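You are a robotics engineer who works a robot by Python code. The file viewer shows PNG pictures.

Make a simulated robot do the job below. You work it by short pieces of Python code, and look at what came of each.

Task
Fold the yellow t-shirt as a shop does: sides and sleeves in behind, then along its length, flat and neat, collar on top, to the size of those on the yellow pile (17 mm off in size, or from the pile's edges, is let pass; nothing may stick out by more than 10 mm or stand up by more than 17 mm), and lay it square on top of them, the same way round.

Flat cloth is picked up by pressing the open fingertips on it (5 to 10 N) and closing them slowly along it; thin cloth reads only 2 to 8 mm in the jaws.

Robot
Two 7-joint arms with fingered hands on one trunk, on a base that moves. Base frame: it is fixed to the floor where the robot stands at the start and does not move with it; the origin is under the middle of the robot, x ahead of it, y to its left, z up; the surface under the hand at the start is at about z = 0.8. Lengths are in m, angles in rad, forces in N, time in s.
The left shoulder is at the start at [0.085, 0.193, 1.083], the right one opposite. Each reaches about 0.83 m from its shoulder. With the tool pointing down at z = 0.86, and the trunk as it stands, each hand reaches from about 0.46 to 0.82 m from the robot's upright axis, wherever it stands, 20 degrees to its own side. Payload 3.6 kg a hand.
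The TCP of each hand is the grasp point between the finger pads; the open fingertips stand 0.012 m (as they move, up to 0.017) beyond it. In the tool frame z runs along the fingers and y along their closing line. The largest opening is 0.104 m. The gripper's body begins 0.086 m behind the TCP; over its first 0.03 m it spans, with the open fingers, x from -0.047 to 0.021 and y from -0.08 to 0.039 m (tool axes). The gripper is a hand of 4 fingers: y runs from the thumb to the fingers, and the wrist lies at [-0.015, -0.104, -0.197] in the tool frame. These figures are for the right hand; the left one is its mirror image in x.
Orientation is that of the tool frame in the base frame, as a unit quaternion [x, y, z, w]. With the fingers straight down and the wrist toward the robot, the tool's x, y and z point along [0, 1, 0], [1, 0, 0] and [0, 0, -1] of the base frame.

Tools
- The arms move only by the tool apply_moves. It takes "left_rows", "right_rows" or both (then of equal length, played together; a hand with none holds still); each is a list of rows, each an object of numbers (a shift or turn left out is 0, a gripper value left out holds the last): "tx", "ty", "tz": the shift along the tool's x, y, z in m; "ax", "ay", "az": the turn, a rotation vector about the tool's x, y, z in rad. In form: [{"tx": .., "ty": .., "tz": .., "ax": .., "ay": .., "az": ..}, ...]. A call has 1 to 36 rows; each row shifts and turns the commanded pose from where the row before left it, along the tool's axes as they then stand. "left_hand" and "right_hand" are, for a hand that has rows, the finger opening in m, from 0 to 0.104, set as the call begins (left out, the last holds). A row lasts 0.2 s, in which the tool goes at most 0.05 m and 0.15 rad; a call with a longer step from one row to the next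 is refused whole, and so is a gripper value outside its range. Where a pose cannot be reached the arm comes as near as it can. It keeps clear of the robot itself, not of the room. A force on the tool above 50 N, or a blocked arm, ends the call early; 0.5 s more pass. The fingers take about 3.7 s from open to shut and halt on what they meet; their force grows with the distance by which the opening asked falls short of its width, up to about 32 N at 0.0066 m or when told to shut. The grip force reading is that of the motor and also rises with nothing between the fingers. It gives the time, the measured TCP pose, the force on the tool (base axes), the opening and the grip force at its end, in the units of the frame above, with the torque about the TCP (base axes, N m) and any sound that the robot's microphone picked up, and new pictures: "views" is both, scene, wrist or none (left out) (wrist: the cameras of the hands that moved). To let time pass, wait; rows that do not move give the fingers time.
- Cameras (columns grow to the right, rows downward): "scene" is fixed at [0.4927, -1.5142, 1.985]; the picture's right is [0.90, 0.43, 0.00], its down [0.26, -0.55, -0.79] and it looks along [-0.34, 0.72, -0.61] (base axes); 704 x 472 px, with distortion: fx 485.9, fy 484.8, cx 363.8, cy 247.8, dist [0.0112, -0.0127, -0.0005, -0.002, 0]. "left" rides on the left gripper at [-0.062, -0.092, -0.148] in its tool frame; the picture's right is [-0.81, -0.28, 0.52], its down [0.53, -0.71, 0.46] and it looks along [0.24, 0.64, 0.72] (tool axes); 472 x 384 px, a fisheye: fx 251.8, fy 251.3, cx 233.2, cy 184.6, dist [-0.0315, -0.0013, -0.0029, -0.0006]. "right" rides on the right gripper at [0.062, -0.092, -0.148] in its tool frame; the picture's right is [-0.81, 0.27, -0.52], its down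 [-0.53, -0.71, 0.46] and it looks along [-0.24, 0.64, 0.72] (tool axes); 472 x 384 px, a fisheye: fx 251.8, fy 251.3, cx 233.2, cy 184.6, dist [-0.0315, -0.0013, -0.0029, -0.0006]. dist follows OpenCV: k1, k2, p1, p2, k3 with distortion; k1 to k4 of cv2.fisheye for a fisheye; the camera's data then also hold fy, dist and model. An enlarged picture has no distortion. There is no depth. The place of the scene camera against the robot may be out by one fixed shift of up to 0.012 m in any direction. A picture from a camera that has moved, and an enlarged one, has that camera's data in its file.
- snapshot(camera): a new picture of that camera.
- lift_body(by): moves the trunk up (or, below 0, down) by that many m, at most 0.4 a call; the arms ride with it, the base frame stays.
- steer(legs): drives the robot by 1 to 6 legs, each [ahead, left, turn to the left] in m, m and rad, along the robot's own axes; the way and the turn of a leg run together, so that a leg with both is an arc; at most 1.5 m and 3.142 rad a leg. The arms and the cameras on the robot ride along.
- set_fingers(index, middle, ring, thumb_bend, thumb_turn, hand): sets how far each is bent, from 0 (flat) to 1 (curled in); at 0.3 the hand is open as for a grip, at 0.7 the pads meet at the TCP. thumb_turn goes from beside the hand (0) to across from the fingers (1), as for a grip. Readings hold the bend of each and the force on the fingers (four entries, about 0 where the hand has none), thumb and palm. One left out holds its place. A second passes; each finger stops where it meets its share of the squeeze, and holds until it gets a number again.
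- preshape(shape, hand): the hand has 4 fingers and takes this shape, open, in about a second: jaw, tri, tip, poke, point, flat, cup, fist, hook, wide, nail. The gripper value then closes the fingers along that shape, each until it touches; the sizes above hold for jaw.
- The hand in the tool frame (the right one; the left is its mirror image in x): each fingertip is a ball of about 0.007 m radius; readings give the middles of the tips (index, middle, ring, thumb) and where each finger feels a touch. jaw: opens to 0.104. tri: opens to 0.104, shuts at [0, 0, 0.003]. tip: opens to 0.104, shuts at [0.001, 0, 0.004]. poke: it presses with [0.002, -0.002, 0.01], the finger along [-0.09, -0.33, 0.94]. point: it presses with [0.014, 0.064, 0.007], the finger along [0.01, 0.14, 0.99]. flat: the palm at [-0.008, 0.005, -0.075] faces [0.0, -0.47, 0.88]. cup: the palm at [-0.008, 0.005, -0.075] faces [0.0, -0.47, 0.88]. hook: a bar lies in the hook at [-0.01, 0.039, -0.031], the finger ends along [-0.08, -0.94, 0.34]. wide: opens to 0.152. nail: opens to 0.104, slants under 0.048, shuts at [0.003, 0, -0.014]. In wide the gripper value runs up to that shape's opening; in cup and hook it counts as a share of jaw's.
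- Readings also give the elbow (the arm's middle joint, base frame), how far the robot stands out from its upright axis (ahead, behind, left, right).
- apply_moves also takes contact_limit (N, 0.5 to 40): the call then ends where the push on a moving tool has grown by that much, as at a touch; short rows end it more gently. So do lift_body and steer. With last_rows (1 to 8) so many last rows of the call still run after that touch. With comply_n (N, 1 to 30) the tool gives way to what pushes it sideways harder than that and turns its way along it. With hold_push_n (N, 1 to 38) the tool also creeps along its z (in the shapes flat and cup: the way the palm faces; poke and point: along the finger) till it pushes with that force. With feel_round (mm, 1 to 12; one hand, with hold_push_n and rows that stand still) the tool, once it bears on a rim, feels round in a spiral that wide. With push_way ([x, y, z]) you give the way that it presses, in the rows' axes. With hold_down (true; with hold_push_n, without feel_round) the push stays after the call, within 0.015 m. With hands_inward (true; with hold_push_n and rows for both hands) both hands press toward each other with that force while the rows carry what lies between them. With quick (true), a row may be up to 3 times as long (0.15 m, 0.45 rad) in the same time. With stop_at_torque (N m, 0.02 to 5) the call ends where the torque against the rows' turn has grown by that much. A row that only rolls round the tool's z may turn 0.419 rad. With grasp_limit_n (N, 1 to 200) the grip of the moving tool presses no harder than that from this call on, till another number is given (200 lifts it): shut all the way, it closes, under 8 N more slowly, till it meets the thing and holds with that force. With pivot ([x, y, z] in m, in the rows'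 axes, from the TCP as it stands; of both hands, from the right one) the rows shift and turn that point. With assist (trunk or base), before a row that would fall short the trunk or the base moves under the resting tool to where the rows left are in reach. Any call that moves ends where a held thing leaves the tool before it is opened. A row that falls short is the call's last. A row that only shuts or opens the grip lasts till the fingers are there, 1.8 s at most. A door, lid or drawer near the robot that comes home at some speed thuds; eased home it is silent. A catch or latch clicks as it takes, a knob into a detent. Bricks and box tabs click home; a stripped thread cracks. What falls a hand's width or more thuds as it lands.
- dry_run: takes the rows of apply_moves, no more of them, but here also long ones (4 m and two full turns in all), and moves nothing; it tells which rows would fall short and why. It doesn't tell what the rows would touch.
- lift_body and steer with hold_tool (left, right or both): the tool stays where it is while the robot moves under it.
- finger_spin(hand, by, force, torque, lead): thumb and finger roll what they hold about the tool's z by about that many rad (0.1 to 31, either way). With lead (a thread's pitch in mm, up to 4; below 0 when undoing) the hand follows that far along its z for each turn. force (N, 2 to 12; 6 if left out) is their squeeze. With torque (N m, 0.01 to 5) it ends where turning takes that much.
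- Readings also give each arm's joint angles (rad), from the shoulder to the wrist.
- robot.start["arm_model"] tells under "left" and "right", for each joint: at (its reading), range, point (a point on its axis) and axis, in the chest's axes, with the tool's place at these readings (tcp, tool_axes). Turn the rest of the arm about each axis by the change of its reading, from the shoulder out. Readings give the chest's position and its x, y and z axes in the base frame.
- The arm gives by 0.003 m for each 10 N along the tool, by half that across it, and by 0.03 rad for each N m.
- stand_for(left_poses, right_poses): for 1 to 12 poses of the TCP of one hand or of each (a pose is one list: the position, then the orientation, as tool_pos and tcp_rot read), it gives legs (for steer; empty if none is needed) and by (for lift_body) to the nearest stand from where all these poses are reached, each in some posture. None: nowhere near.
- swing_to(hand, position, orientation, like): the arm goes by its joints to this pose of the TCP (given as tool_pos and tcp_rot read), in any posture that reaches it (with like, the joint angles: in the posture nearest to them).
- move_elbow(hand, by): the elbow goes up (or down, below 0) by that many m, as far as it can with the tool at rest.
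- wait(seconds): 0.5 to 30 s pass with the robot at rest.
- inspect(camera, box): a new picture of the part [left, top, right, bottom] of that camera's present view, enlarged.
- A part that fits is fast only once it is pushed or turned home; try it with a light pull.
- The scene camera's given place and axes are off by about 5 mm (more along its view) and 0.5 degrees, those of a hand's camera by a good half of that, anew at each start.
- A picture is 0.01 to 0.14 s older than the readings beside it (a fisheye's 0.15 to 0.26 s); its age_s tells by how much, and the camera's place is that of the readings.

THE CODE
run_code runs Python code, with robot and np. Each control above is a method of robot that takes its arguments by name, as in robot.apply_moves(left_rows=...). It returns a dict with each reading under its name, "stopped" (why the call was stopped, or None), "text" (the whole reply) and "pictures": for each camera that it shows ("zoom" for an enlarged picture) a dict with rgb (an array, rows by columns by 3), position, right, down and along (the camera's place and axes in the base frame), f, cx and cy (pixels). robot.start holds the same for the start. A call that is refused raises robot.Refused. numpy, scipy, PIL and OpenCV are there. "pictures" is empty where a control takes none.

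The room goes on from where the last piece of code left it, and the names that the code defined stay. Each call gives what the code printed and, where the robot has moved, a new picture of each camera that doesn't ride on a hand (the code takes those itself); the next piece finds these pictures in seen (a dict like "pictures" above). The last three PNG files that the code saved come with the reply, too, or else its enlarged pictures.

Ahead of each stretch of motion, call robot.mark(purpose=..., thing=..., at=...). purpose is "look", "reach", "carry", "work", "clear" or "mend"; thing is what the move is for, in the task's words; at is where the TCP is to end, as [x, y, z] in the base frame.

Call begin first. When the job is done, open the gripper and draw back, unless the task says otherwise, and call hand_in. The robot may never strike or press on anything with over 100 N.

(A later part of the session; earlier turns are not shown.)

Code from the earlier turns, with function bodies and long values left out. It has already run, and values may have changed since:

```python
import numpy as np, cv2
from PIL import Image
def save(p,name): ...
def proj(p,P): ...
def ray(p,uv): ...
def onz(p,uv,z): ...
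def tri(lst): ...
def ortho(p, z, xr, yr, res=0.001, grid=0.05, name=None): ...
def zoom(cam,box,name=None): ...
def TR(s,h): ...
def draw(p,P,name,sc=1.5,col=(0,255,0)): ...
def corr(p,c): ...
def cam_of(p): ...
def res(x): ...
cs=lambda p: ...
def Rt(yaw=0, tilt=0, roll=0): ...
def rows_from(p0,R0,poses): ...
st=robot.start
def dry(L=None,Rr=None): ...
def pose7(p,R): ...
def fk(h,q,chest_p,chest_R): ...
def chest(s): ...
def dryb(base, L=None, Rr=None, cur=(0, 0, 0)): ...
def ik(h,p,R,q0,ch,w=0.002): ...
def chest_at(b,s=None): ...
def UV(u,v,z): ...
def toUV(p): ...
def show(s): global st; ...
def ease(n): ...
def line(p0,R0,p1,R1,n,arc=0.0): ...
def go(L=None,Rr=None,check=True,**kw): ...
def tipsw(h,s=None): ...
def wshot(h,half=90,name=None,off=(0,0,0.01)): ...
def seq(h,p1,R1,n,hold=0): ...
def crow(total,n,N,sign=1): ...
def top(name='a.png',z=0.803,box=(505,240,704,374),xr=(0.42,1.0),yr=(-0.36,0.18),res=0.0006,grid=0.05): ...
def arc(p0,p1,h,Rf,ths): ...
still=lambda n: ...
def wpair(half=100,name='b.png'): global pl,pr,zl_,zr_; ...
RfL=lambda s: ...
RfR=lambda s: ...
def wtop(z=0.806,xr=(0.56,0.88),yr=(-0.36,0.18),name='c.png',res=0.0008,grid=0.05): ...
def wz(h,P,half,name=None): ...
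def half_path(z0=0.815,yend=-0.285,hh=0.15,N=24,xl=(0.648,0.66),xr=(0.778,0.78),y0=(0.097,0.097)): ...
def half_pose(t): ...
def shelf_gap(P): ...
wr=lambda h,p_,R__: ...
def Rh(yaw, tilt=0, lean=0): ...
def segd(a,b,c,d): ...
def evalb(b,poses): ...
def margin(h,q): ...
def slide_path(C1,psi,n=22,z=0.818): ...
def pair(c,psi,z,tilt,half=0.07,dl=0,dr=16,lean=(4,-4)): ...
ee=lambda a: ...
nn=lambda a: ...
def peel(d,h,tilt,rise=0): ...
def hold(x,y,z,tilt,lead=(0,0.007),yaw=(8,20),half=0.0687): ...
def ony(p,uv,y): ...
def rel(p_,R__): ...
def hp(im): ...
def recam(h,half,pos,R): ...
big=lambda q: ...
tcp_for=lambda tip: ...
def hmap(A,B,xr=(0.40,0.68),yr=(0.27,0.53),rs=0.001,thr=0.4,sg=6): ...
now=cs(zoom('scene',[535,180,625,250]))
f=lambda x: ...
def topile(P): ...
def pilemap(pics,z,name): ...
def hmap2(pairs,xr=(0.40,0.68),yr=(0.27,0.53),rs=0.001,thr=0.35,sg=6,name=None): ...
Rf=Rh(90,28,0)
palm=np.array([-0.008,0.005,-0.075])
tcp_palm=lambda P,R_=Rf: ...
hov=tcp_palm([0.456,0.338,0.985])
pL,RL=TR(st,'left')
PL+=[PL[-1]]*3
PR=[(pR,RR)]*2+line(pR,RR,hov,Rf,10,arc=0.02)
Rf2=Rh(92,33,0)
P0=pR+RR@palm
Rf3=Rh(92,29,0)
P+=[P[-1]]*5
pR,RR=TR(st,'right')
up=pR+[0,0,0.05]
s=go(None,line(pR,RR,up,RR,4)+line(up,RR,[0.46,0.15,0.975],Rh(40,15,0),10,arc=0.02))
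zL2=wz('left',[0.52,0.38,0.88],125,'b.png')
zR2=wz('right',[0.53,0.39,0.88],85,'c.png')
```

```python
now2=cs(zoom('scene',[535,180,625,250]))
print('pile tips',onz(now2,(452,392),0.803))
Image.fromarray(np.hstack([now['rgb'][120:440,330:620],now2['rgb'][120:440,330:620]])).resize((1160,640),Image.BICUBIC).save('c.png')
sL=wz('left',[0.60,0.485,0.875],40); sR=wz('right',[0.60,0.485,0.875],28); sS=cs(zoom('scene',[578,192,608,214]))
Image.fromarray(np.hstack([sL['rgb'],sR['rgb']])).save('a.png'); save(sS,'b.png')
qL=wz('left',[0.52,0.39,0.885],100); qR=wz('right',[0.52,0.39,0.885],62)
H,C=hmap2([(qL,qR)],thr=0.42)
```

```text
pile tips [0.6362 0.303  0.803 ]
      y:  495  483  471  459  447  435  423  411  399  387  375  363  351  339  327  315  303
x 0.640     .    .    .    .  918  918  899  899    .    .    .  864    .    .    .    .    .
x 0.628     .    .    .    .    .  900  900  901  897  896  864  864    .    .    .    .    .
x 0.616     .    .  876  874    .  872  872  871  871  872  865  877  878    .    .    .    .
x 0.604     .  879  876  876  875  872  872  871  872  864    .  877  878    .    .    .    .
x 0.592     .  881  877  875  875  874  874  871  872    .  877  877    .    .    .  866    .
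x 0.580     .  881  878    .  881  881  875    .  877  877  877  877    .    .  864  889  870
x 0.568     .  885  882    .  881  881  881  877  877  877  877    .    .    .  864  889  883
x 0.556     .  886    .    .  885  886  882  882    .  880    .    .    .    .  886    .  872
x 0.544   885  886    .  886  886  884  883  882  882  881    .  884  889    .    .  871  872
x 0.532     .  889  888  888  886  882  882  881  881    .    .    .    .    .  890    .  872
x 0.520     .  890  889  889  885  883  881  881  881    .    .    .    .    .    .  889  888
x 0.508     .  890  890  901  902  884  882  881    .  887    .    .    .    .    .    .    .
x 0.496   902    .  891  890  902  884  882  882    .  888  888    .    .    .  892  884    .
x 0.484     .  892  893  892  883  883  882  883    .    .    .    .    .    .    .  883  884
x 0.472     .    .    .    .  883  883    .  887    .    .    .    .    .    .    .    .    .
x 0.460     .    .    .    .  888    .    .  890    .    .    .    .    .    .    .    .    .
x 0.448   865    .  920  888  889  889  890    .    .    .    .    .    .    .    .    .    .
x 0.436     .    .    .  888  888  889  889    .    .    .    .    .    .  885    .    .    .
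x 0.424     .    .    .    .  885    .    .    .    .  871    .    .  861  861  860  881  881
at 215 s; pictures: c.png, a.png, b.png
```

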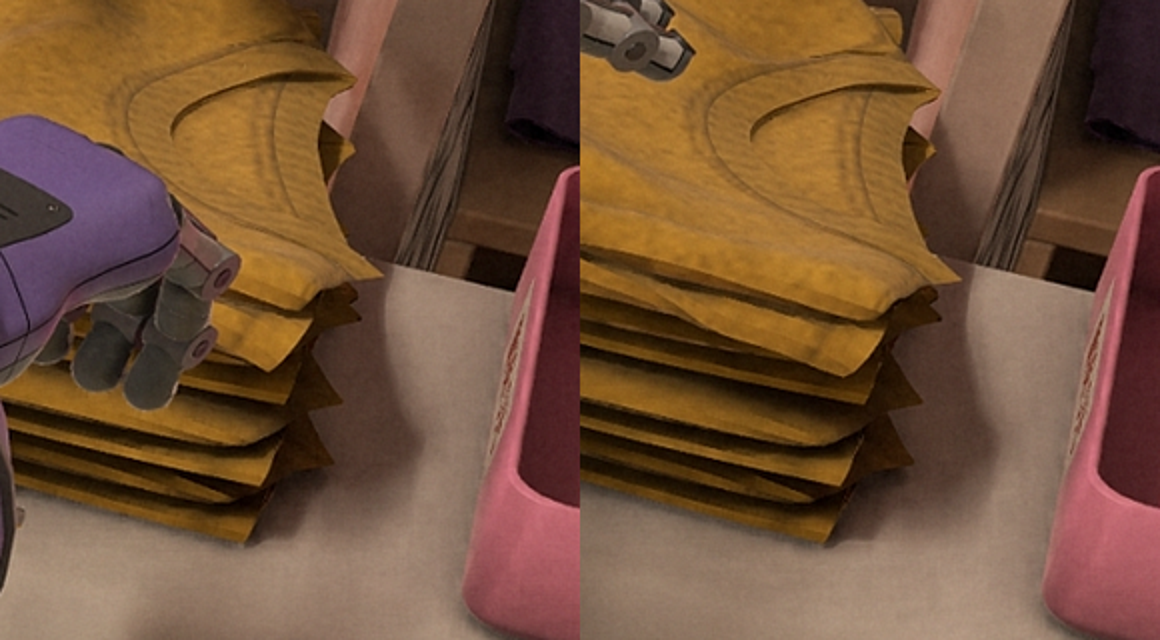

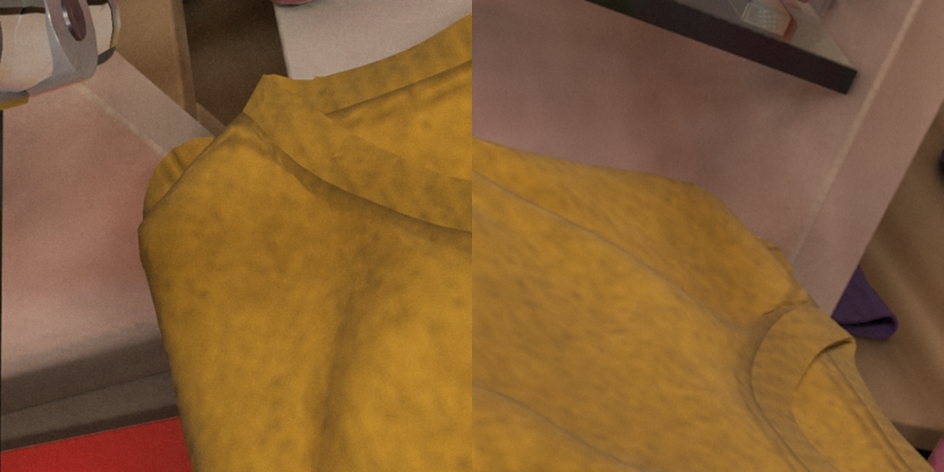

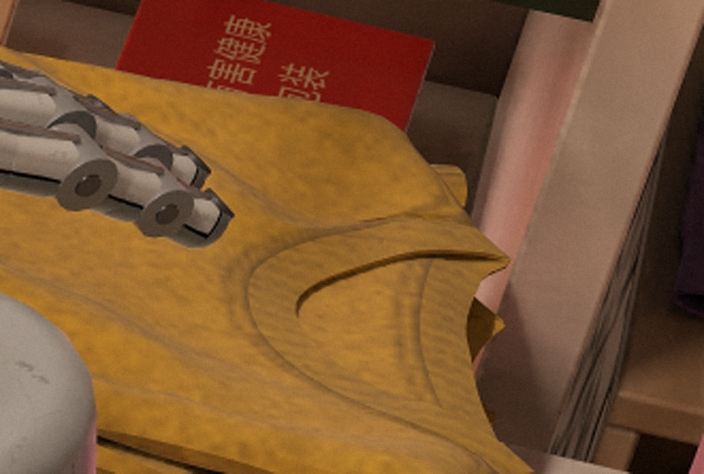

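```python
s_ = robot.snapshot(camera="scene")
l_ = robot.snapshot(camera="left")
r_ = robot.snapshot(camera="right")
from PIL import Image
Image.fromarray(l_["pictures"]["left"]["rgb"]).resize((944,768),Image.LANCZOS).save("fin_left.png")
Image.fromarray(r_["pictures"]["right"]["rgb"]).resize((944,768),Image.LANCZOS).save("fin_right.png")
Image.fromarray(s_["pictures"]["scene"]["rgb"]).resize((1408,944),Image.LANCZOS).save("fin_scene.png")
print(s_.get("text","")[:1500])
```

```text
taken
at 215 s; pictures: fin_left.png, fin_right.png, fin_scene.png
```

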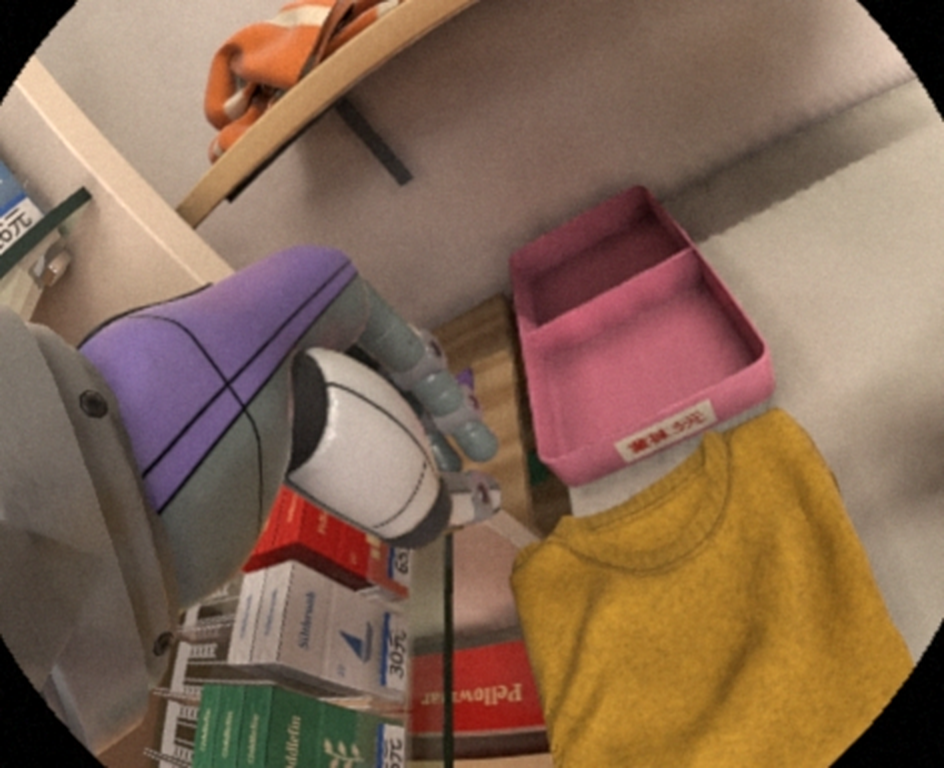

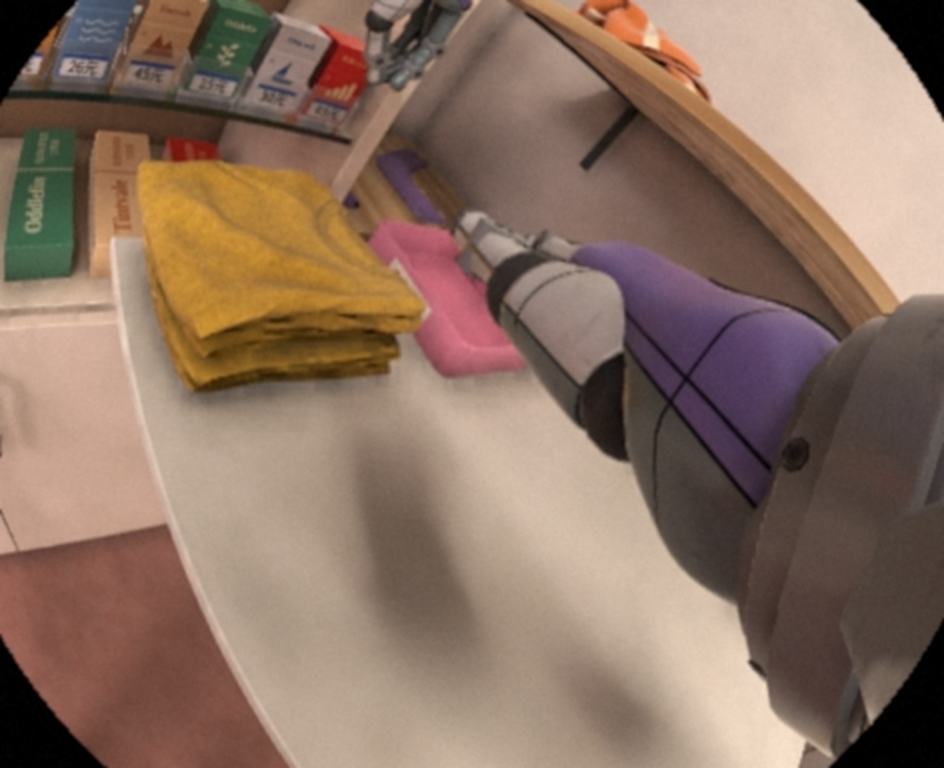

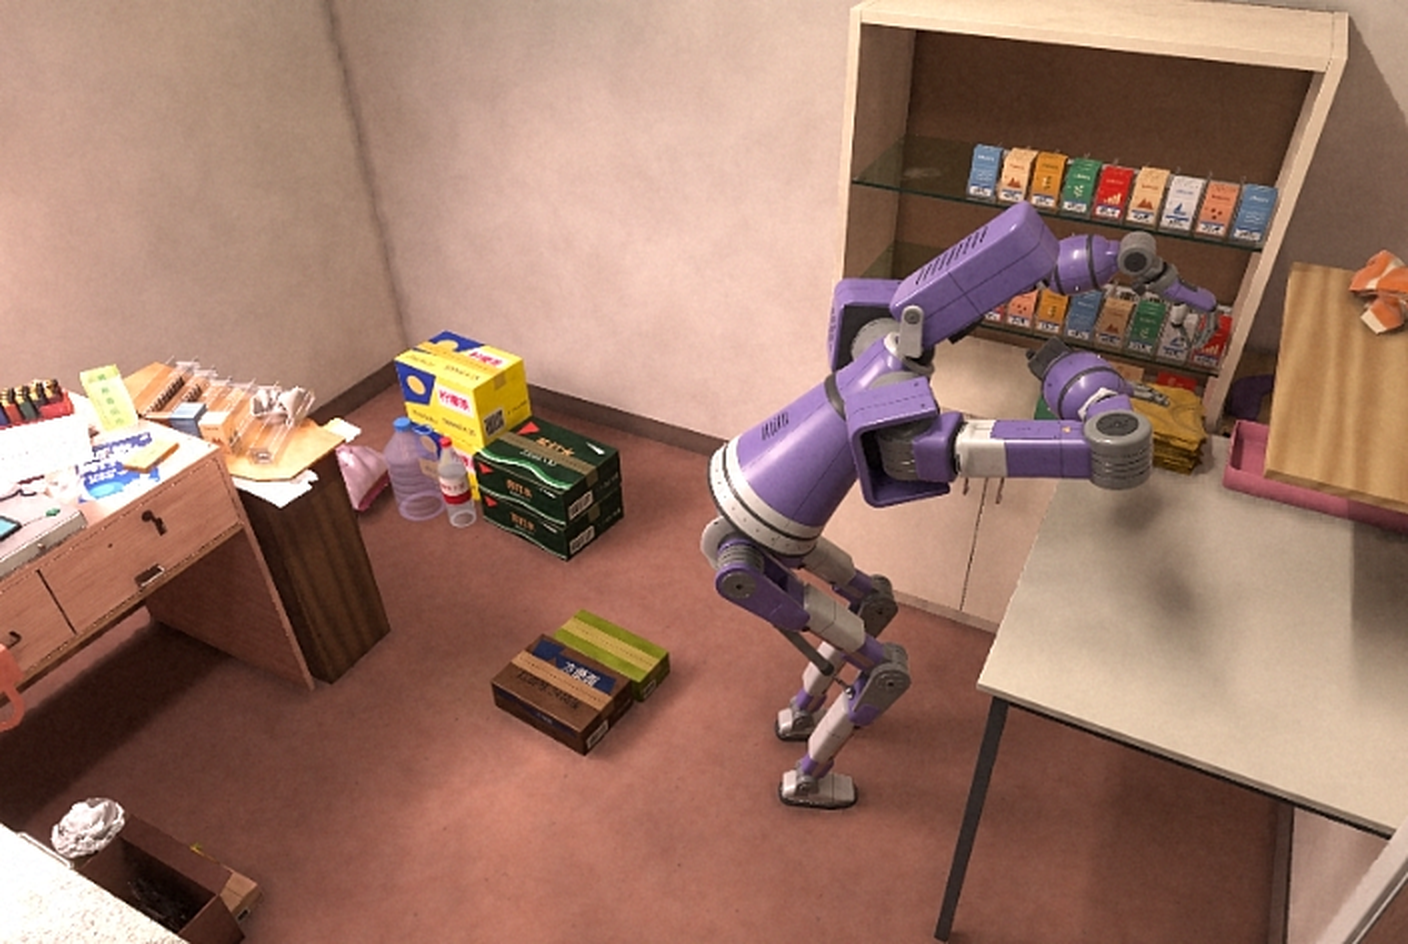

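```python
a_=zoom("right",[55,60,235,210],"fin_zr.png")
b_=zoom("left",[240,185,472,384],"fin_zl.png")
print(TR(st,'left'))
print([k for k in st.keys()])
```

```text
(array([0.5749, 0.4455, 1.019 ]), array([[-0.139 ,  0.9608,  0.2399],
       [ 0.9903,  0.1355,  0.0309],
       [-0.0029,  0.2419, -0.9703]]))
['stopped', 'text', 'clock', 'left_tool_pos', 'left_tcp_rot', 'left_wrist_force', 'left_torque', 'left_opening', 'left_finger_force', 'left_shape', 'left_bend', 'left_finger forces', 'left_fingertips', 'left_joint angles', 'left_elbow', 'right_tool_pos', 'right_tcp_rot', 'right_wrist_force', 'right_torque', 'right_opening', 'right_finger_force', 'right_shape', 'right_bend', 'right_finger forces', 'right_fingertips', 'right_joint angles', 'right_elbow', "right joints allow a turn about the tool's z of", 'trunk travel left (down, up)', 'robot x, y, heading', 'stands out', 'chest position', 'chest axes', 'pictures']
at 215 s; pictures: fin_zr.png, fin_zl.png
```

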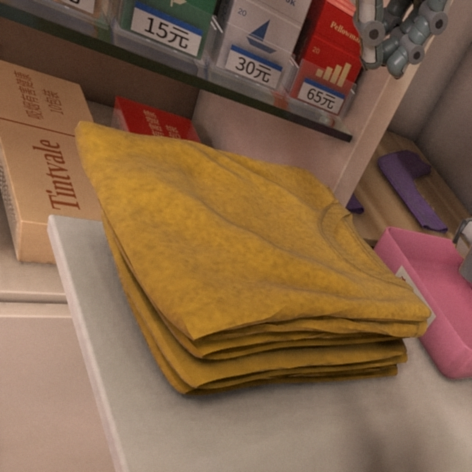

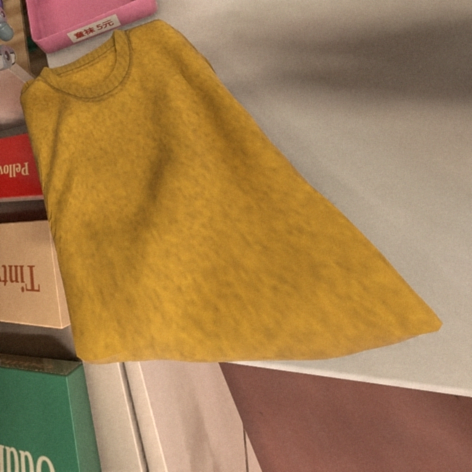

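```python
p0,R0=TR(st,'left')
pe=np.array([0.45,0.36,1.04])
Lp=line(p0,R0,pe,Rh(20,12,0),10)
d=dry(Lp)
print(d['text'])
print(st['left_elbow'], st['right_elbow'], st['chest position'])
```

```text
every row is in reach
left fingertips at the last pose, as now bent (base frame): [[0.46, 0.358, 1.038], [0.455, 0.374, 1.038], [0.45, 0.389, 1.042], [0.441, 0.357, 1.036]]
[0.158, 0.4, 1.081] [0.49, -0.215, 1.154] [0.0859, -0.0599, 1.0931]
at 215 s; pictures: scene
```

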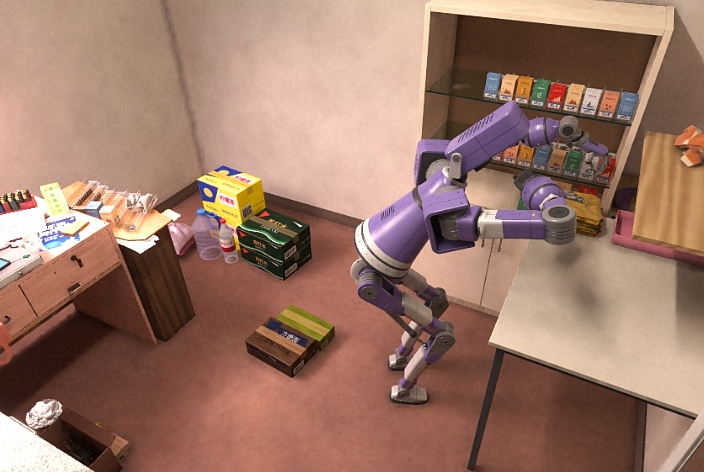

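```python
p0,R0=TR(st,'left')
pe=np.array([0.44,0.35,1.045])
Lp=line(p0,R0,pe,Rh(20,12,0),14)
robot.mark(purpose="clear",thing="yellow t-shirt",at=[float(v) for v in pe])
s=go(Lp,left_hand=0.104,views="wrist")
print(s['stopped'], s['left_tool_pos'], s['left_opening'], s['left_elbow'], s['right_tool_pos'], s['right_opening'])
l_ = robot.snapshot(camera="left")
Image.fromarray(l_["pictures"]["left"]["rgb"]).resize((944,768),Image.LANCZOS).save("fin_left.png")
a_=zoom("right",[55,60,235,210],"fin_zr.png")
c_=zoom("scene",[540,170,640,250],"fin_zs.png")
```

```text
stopped None t 218.2
left [0.44   0.3502 1.0448] F [-0.3, -0.2, 0.1] op 0.1029 g 0.0 ff [0.0, 0.0, 0.0, 0.0, 0.0, 0.0] elb [0.065, 0.43, 1.089] q [2.101, 1.044, -1.051, 2.023, 1.119, -1.419, 0.806]
right [0.4606 0.15   0.9714] F [-0.2, -0.4, -0.6] op 0.0 g 0.1 ff [0.0, 0.0, 0.0, 0.1, 0.1, 0.0] elb [0.49, -0.214, 1.155] q [2.41, 0.497, -1.639, 2.22, 0.869, -1.426, 1.574]
["left joints allow a turn about the tool's z of: [3.316, -2.618]", 'robot x, y, heading: [0.0269, -0.0891, 0.458]', 'stands out: [0.64, 0.28, 0.52, 0.38]', 'chest position: [0.0856, -0.0601, 1.0956]']
None [0.44, 0.3502, 1.0448] 0.1029 [0.065, 0.43, 1.089] [0.4606, 0.15, 0.9714] 0.0
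at 218 s; pictures: scene, fin_left.png, fin_zr.png, fin_zs.png
```

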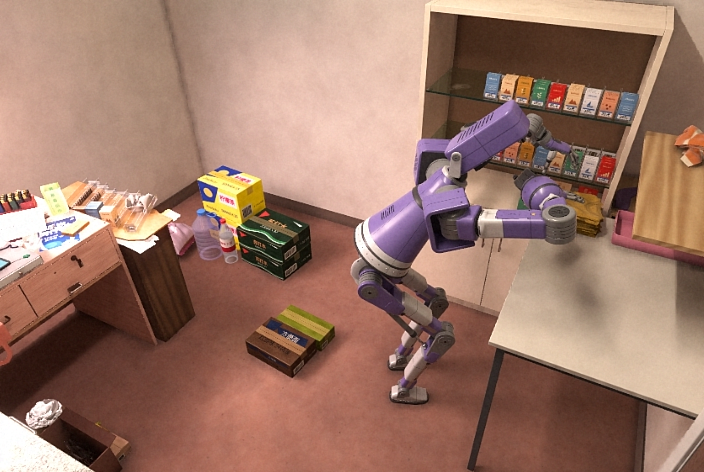

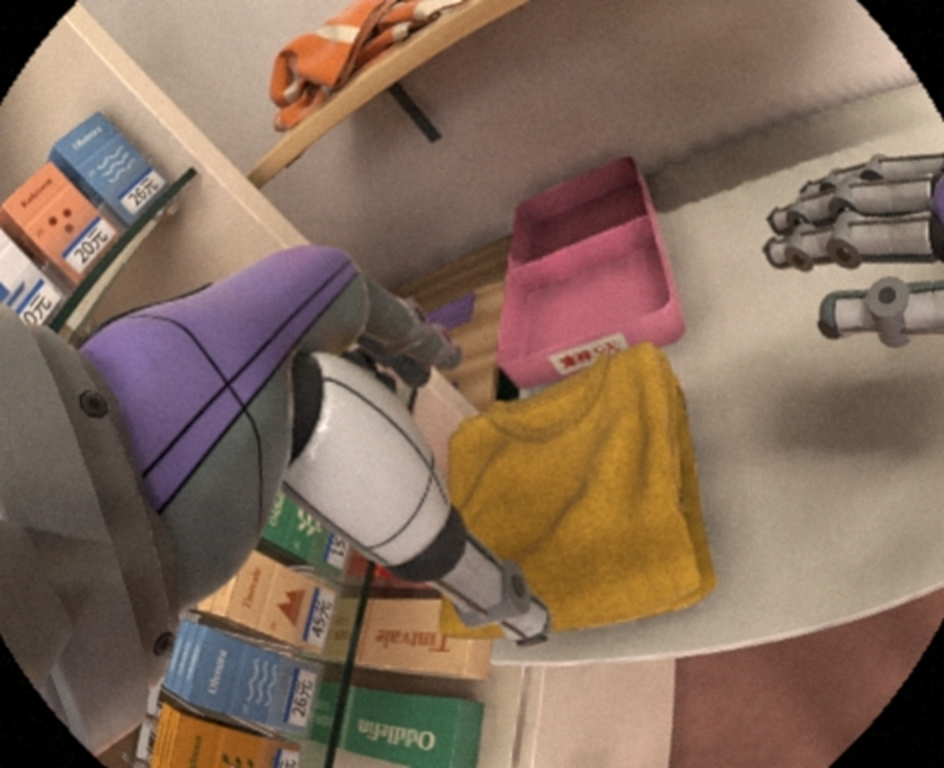

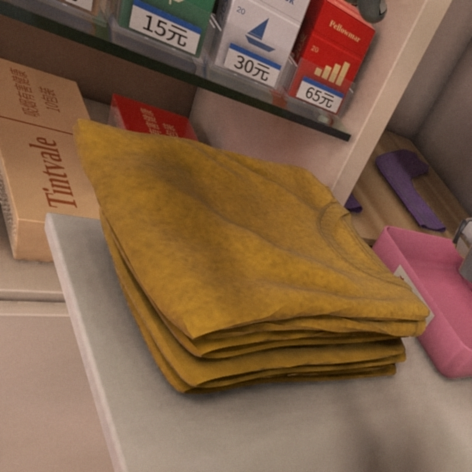

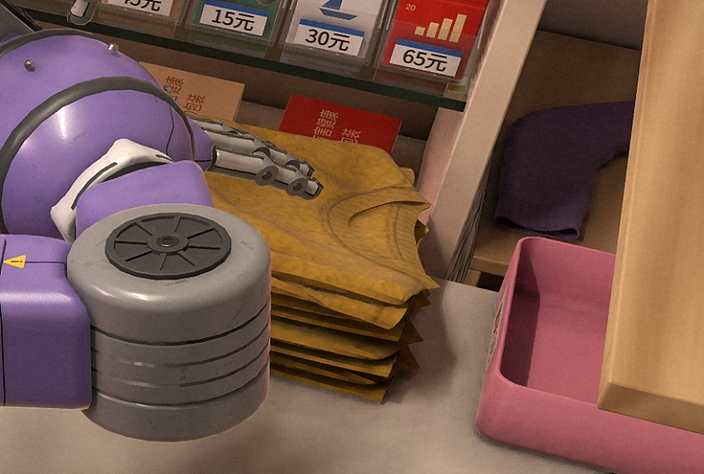

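Request:
hand_in()

```text
Handed in.
```

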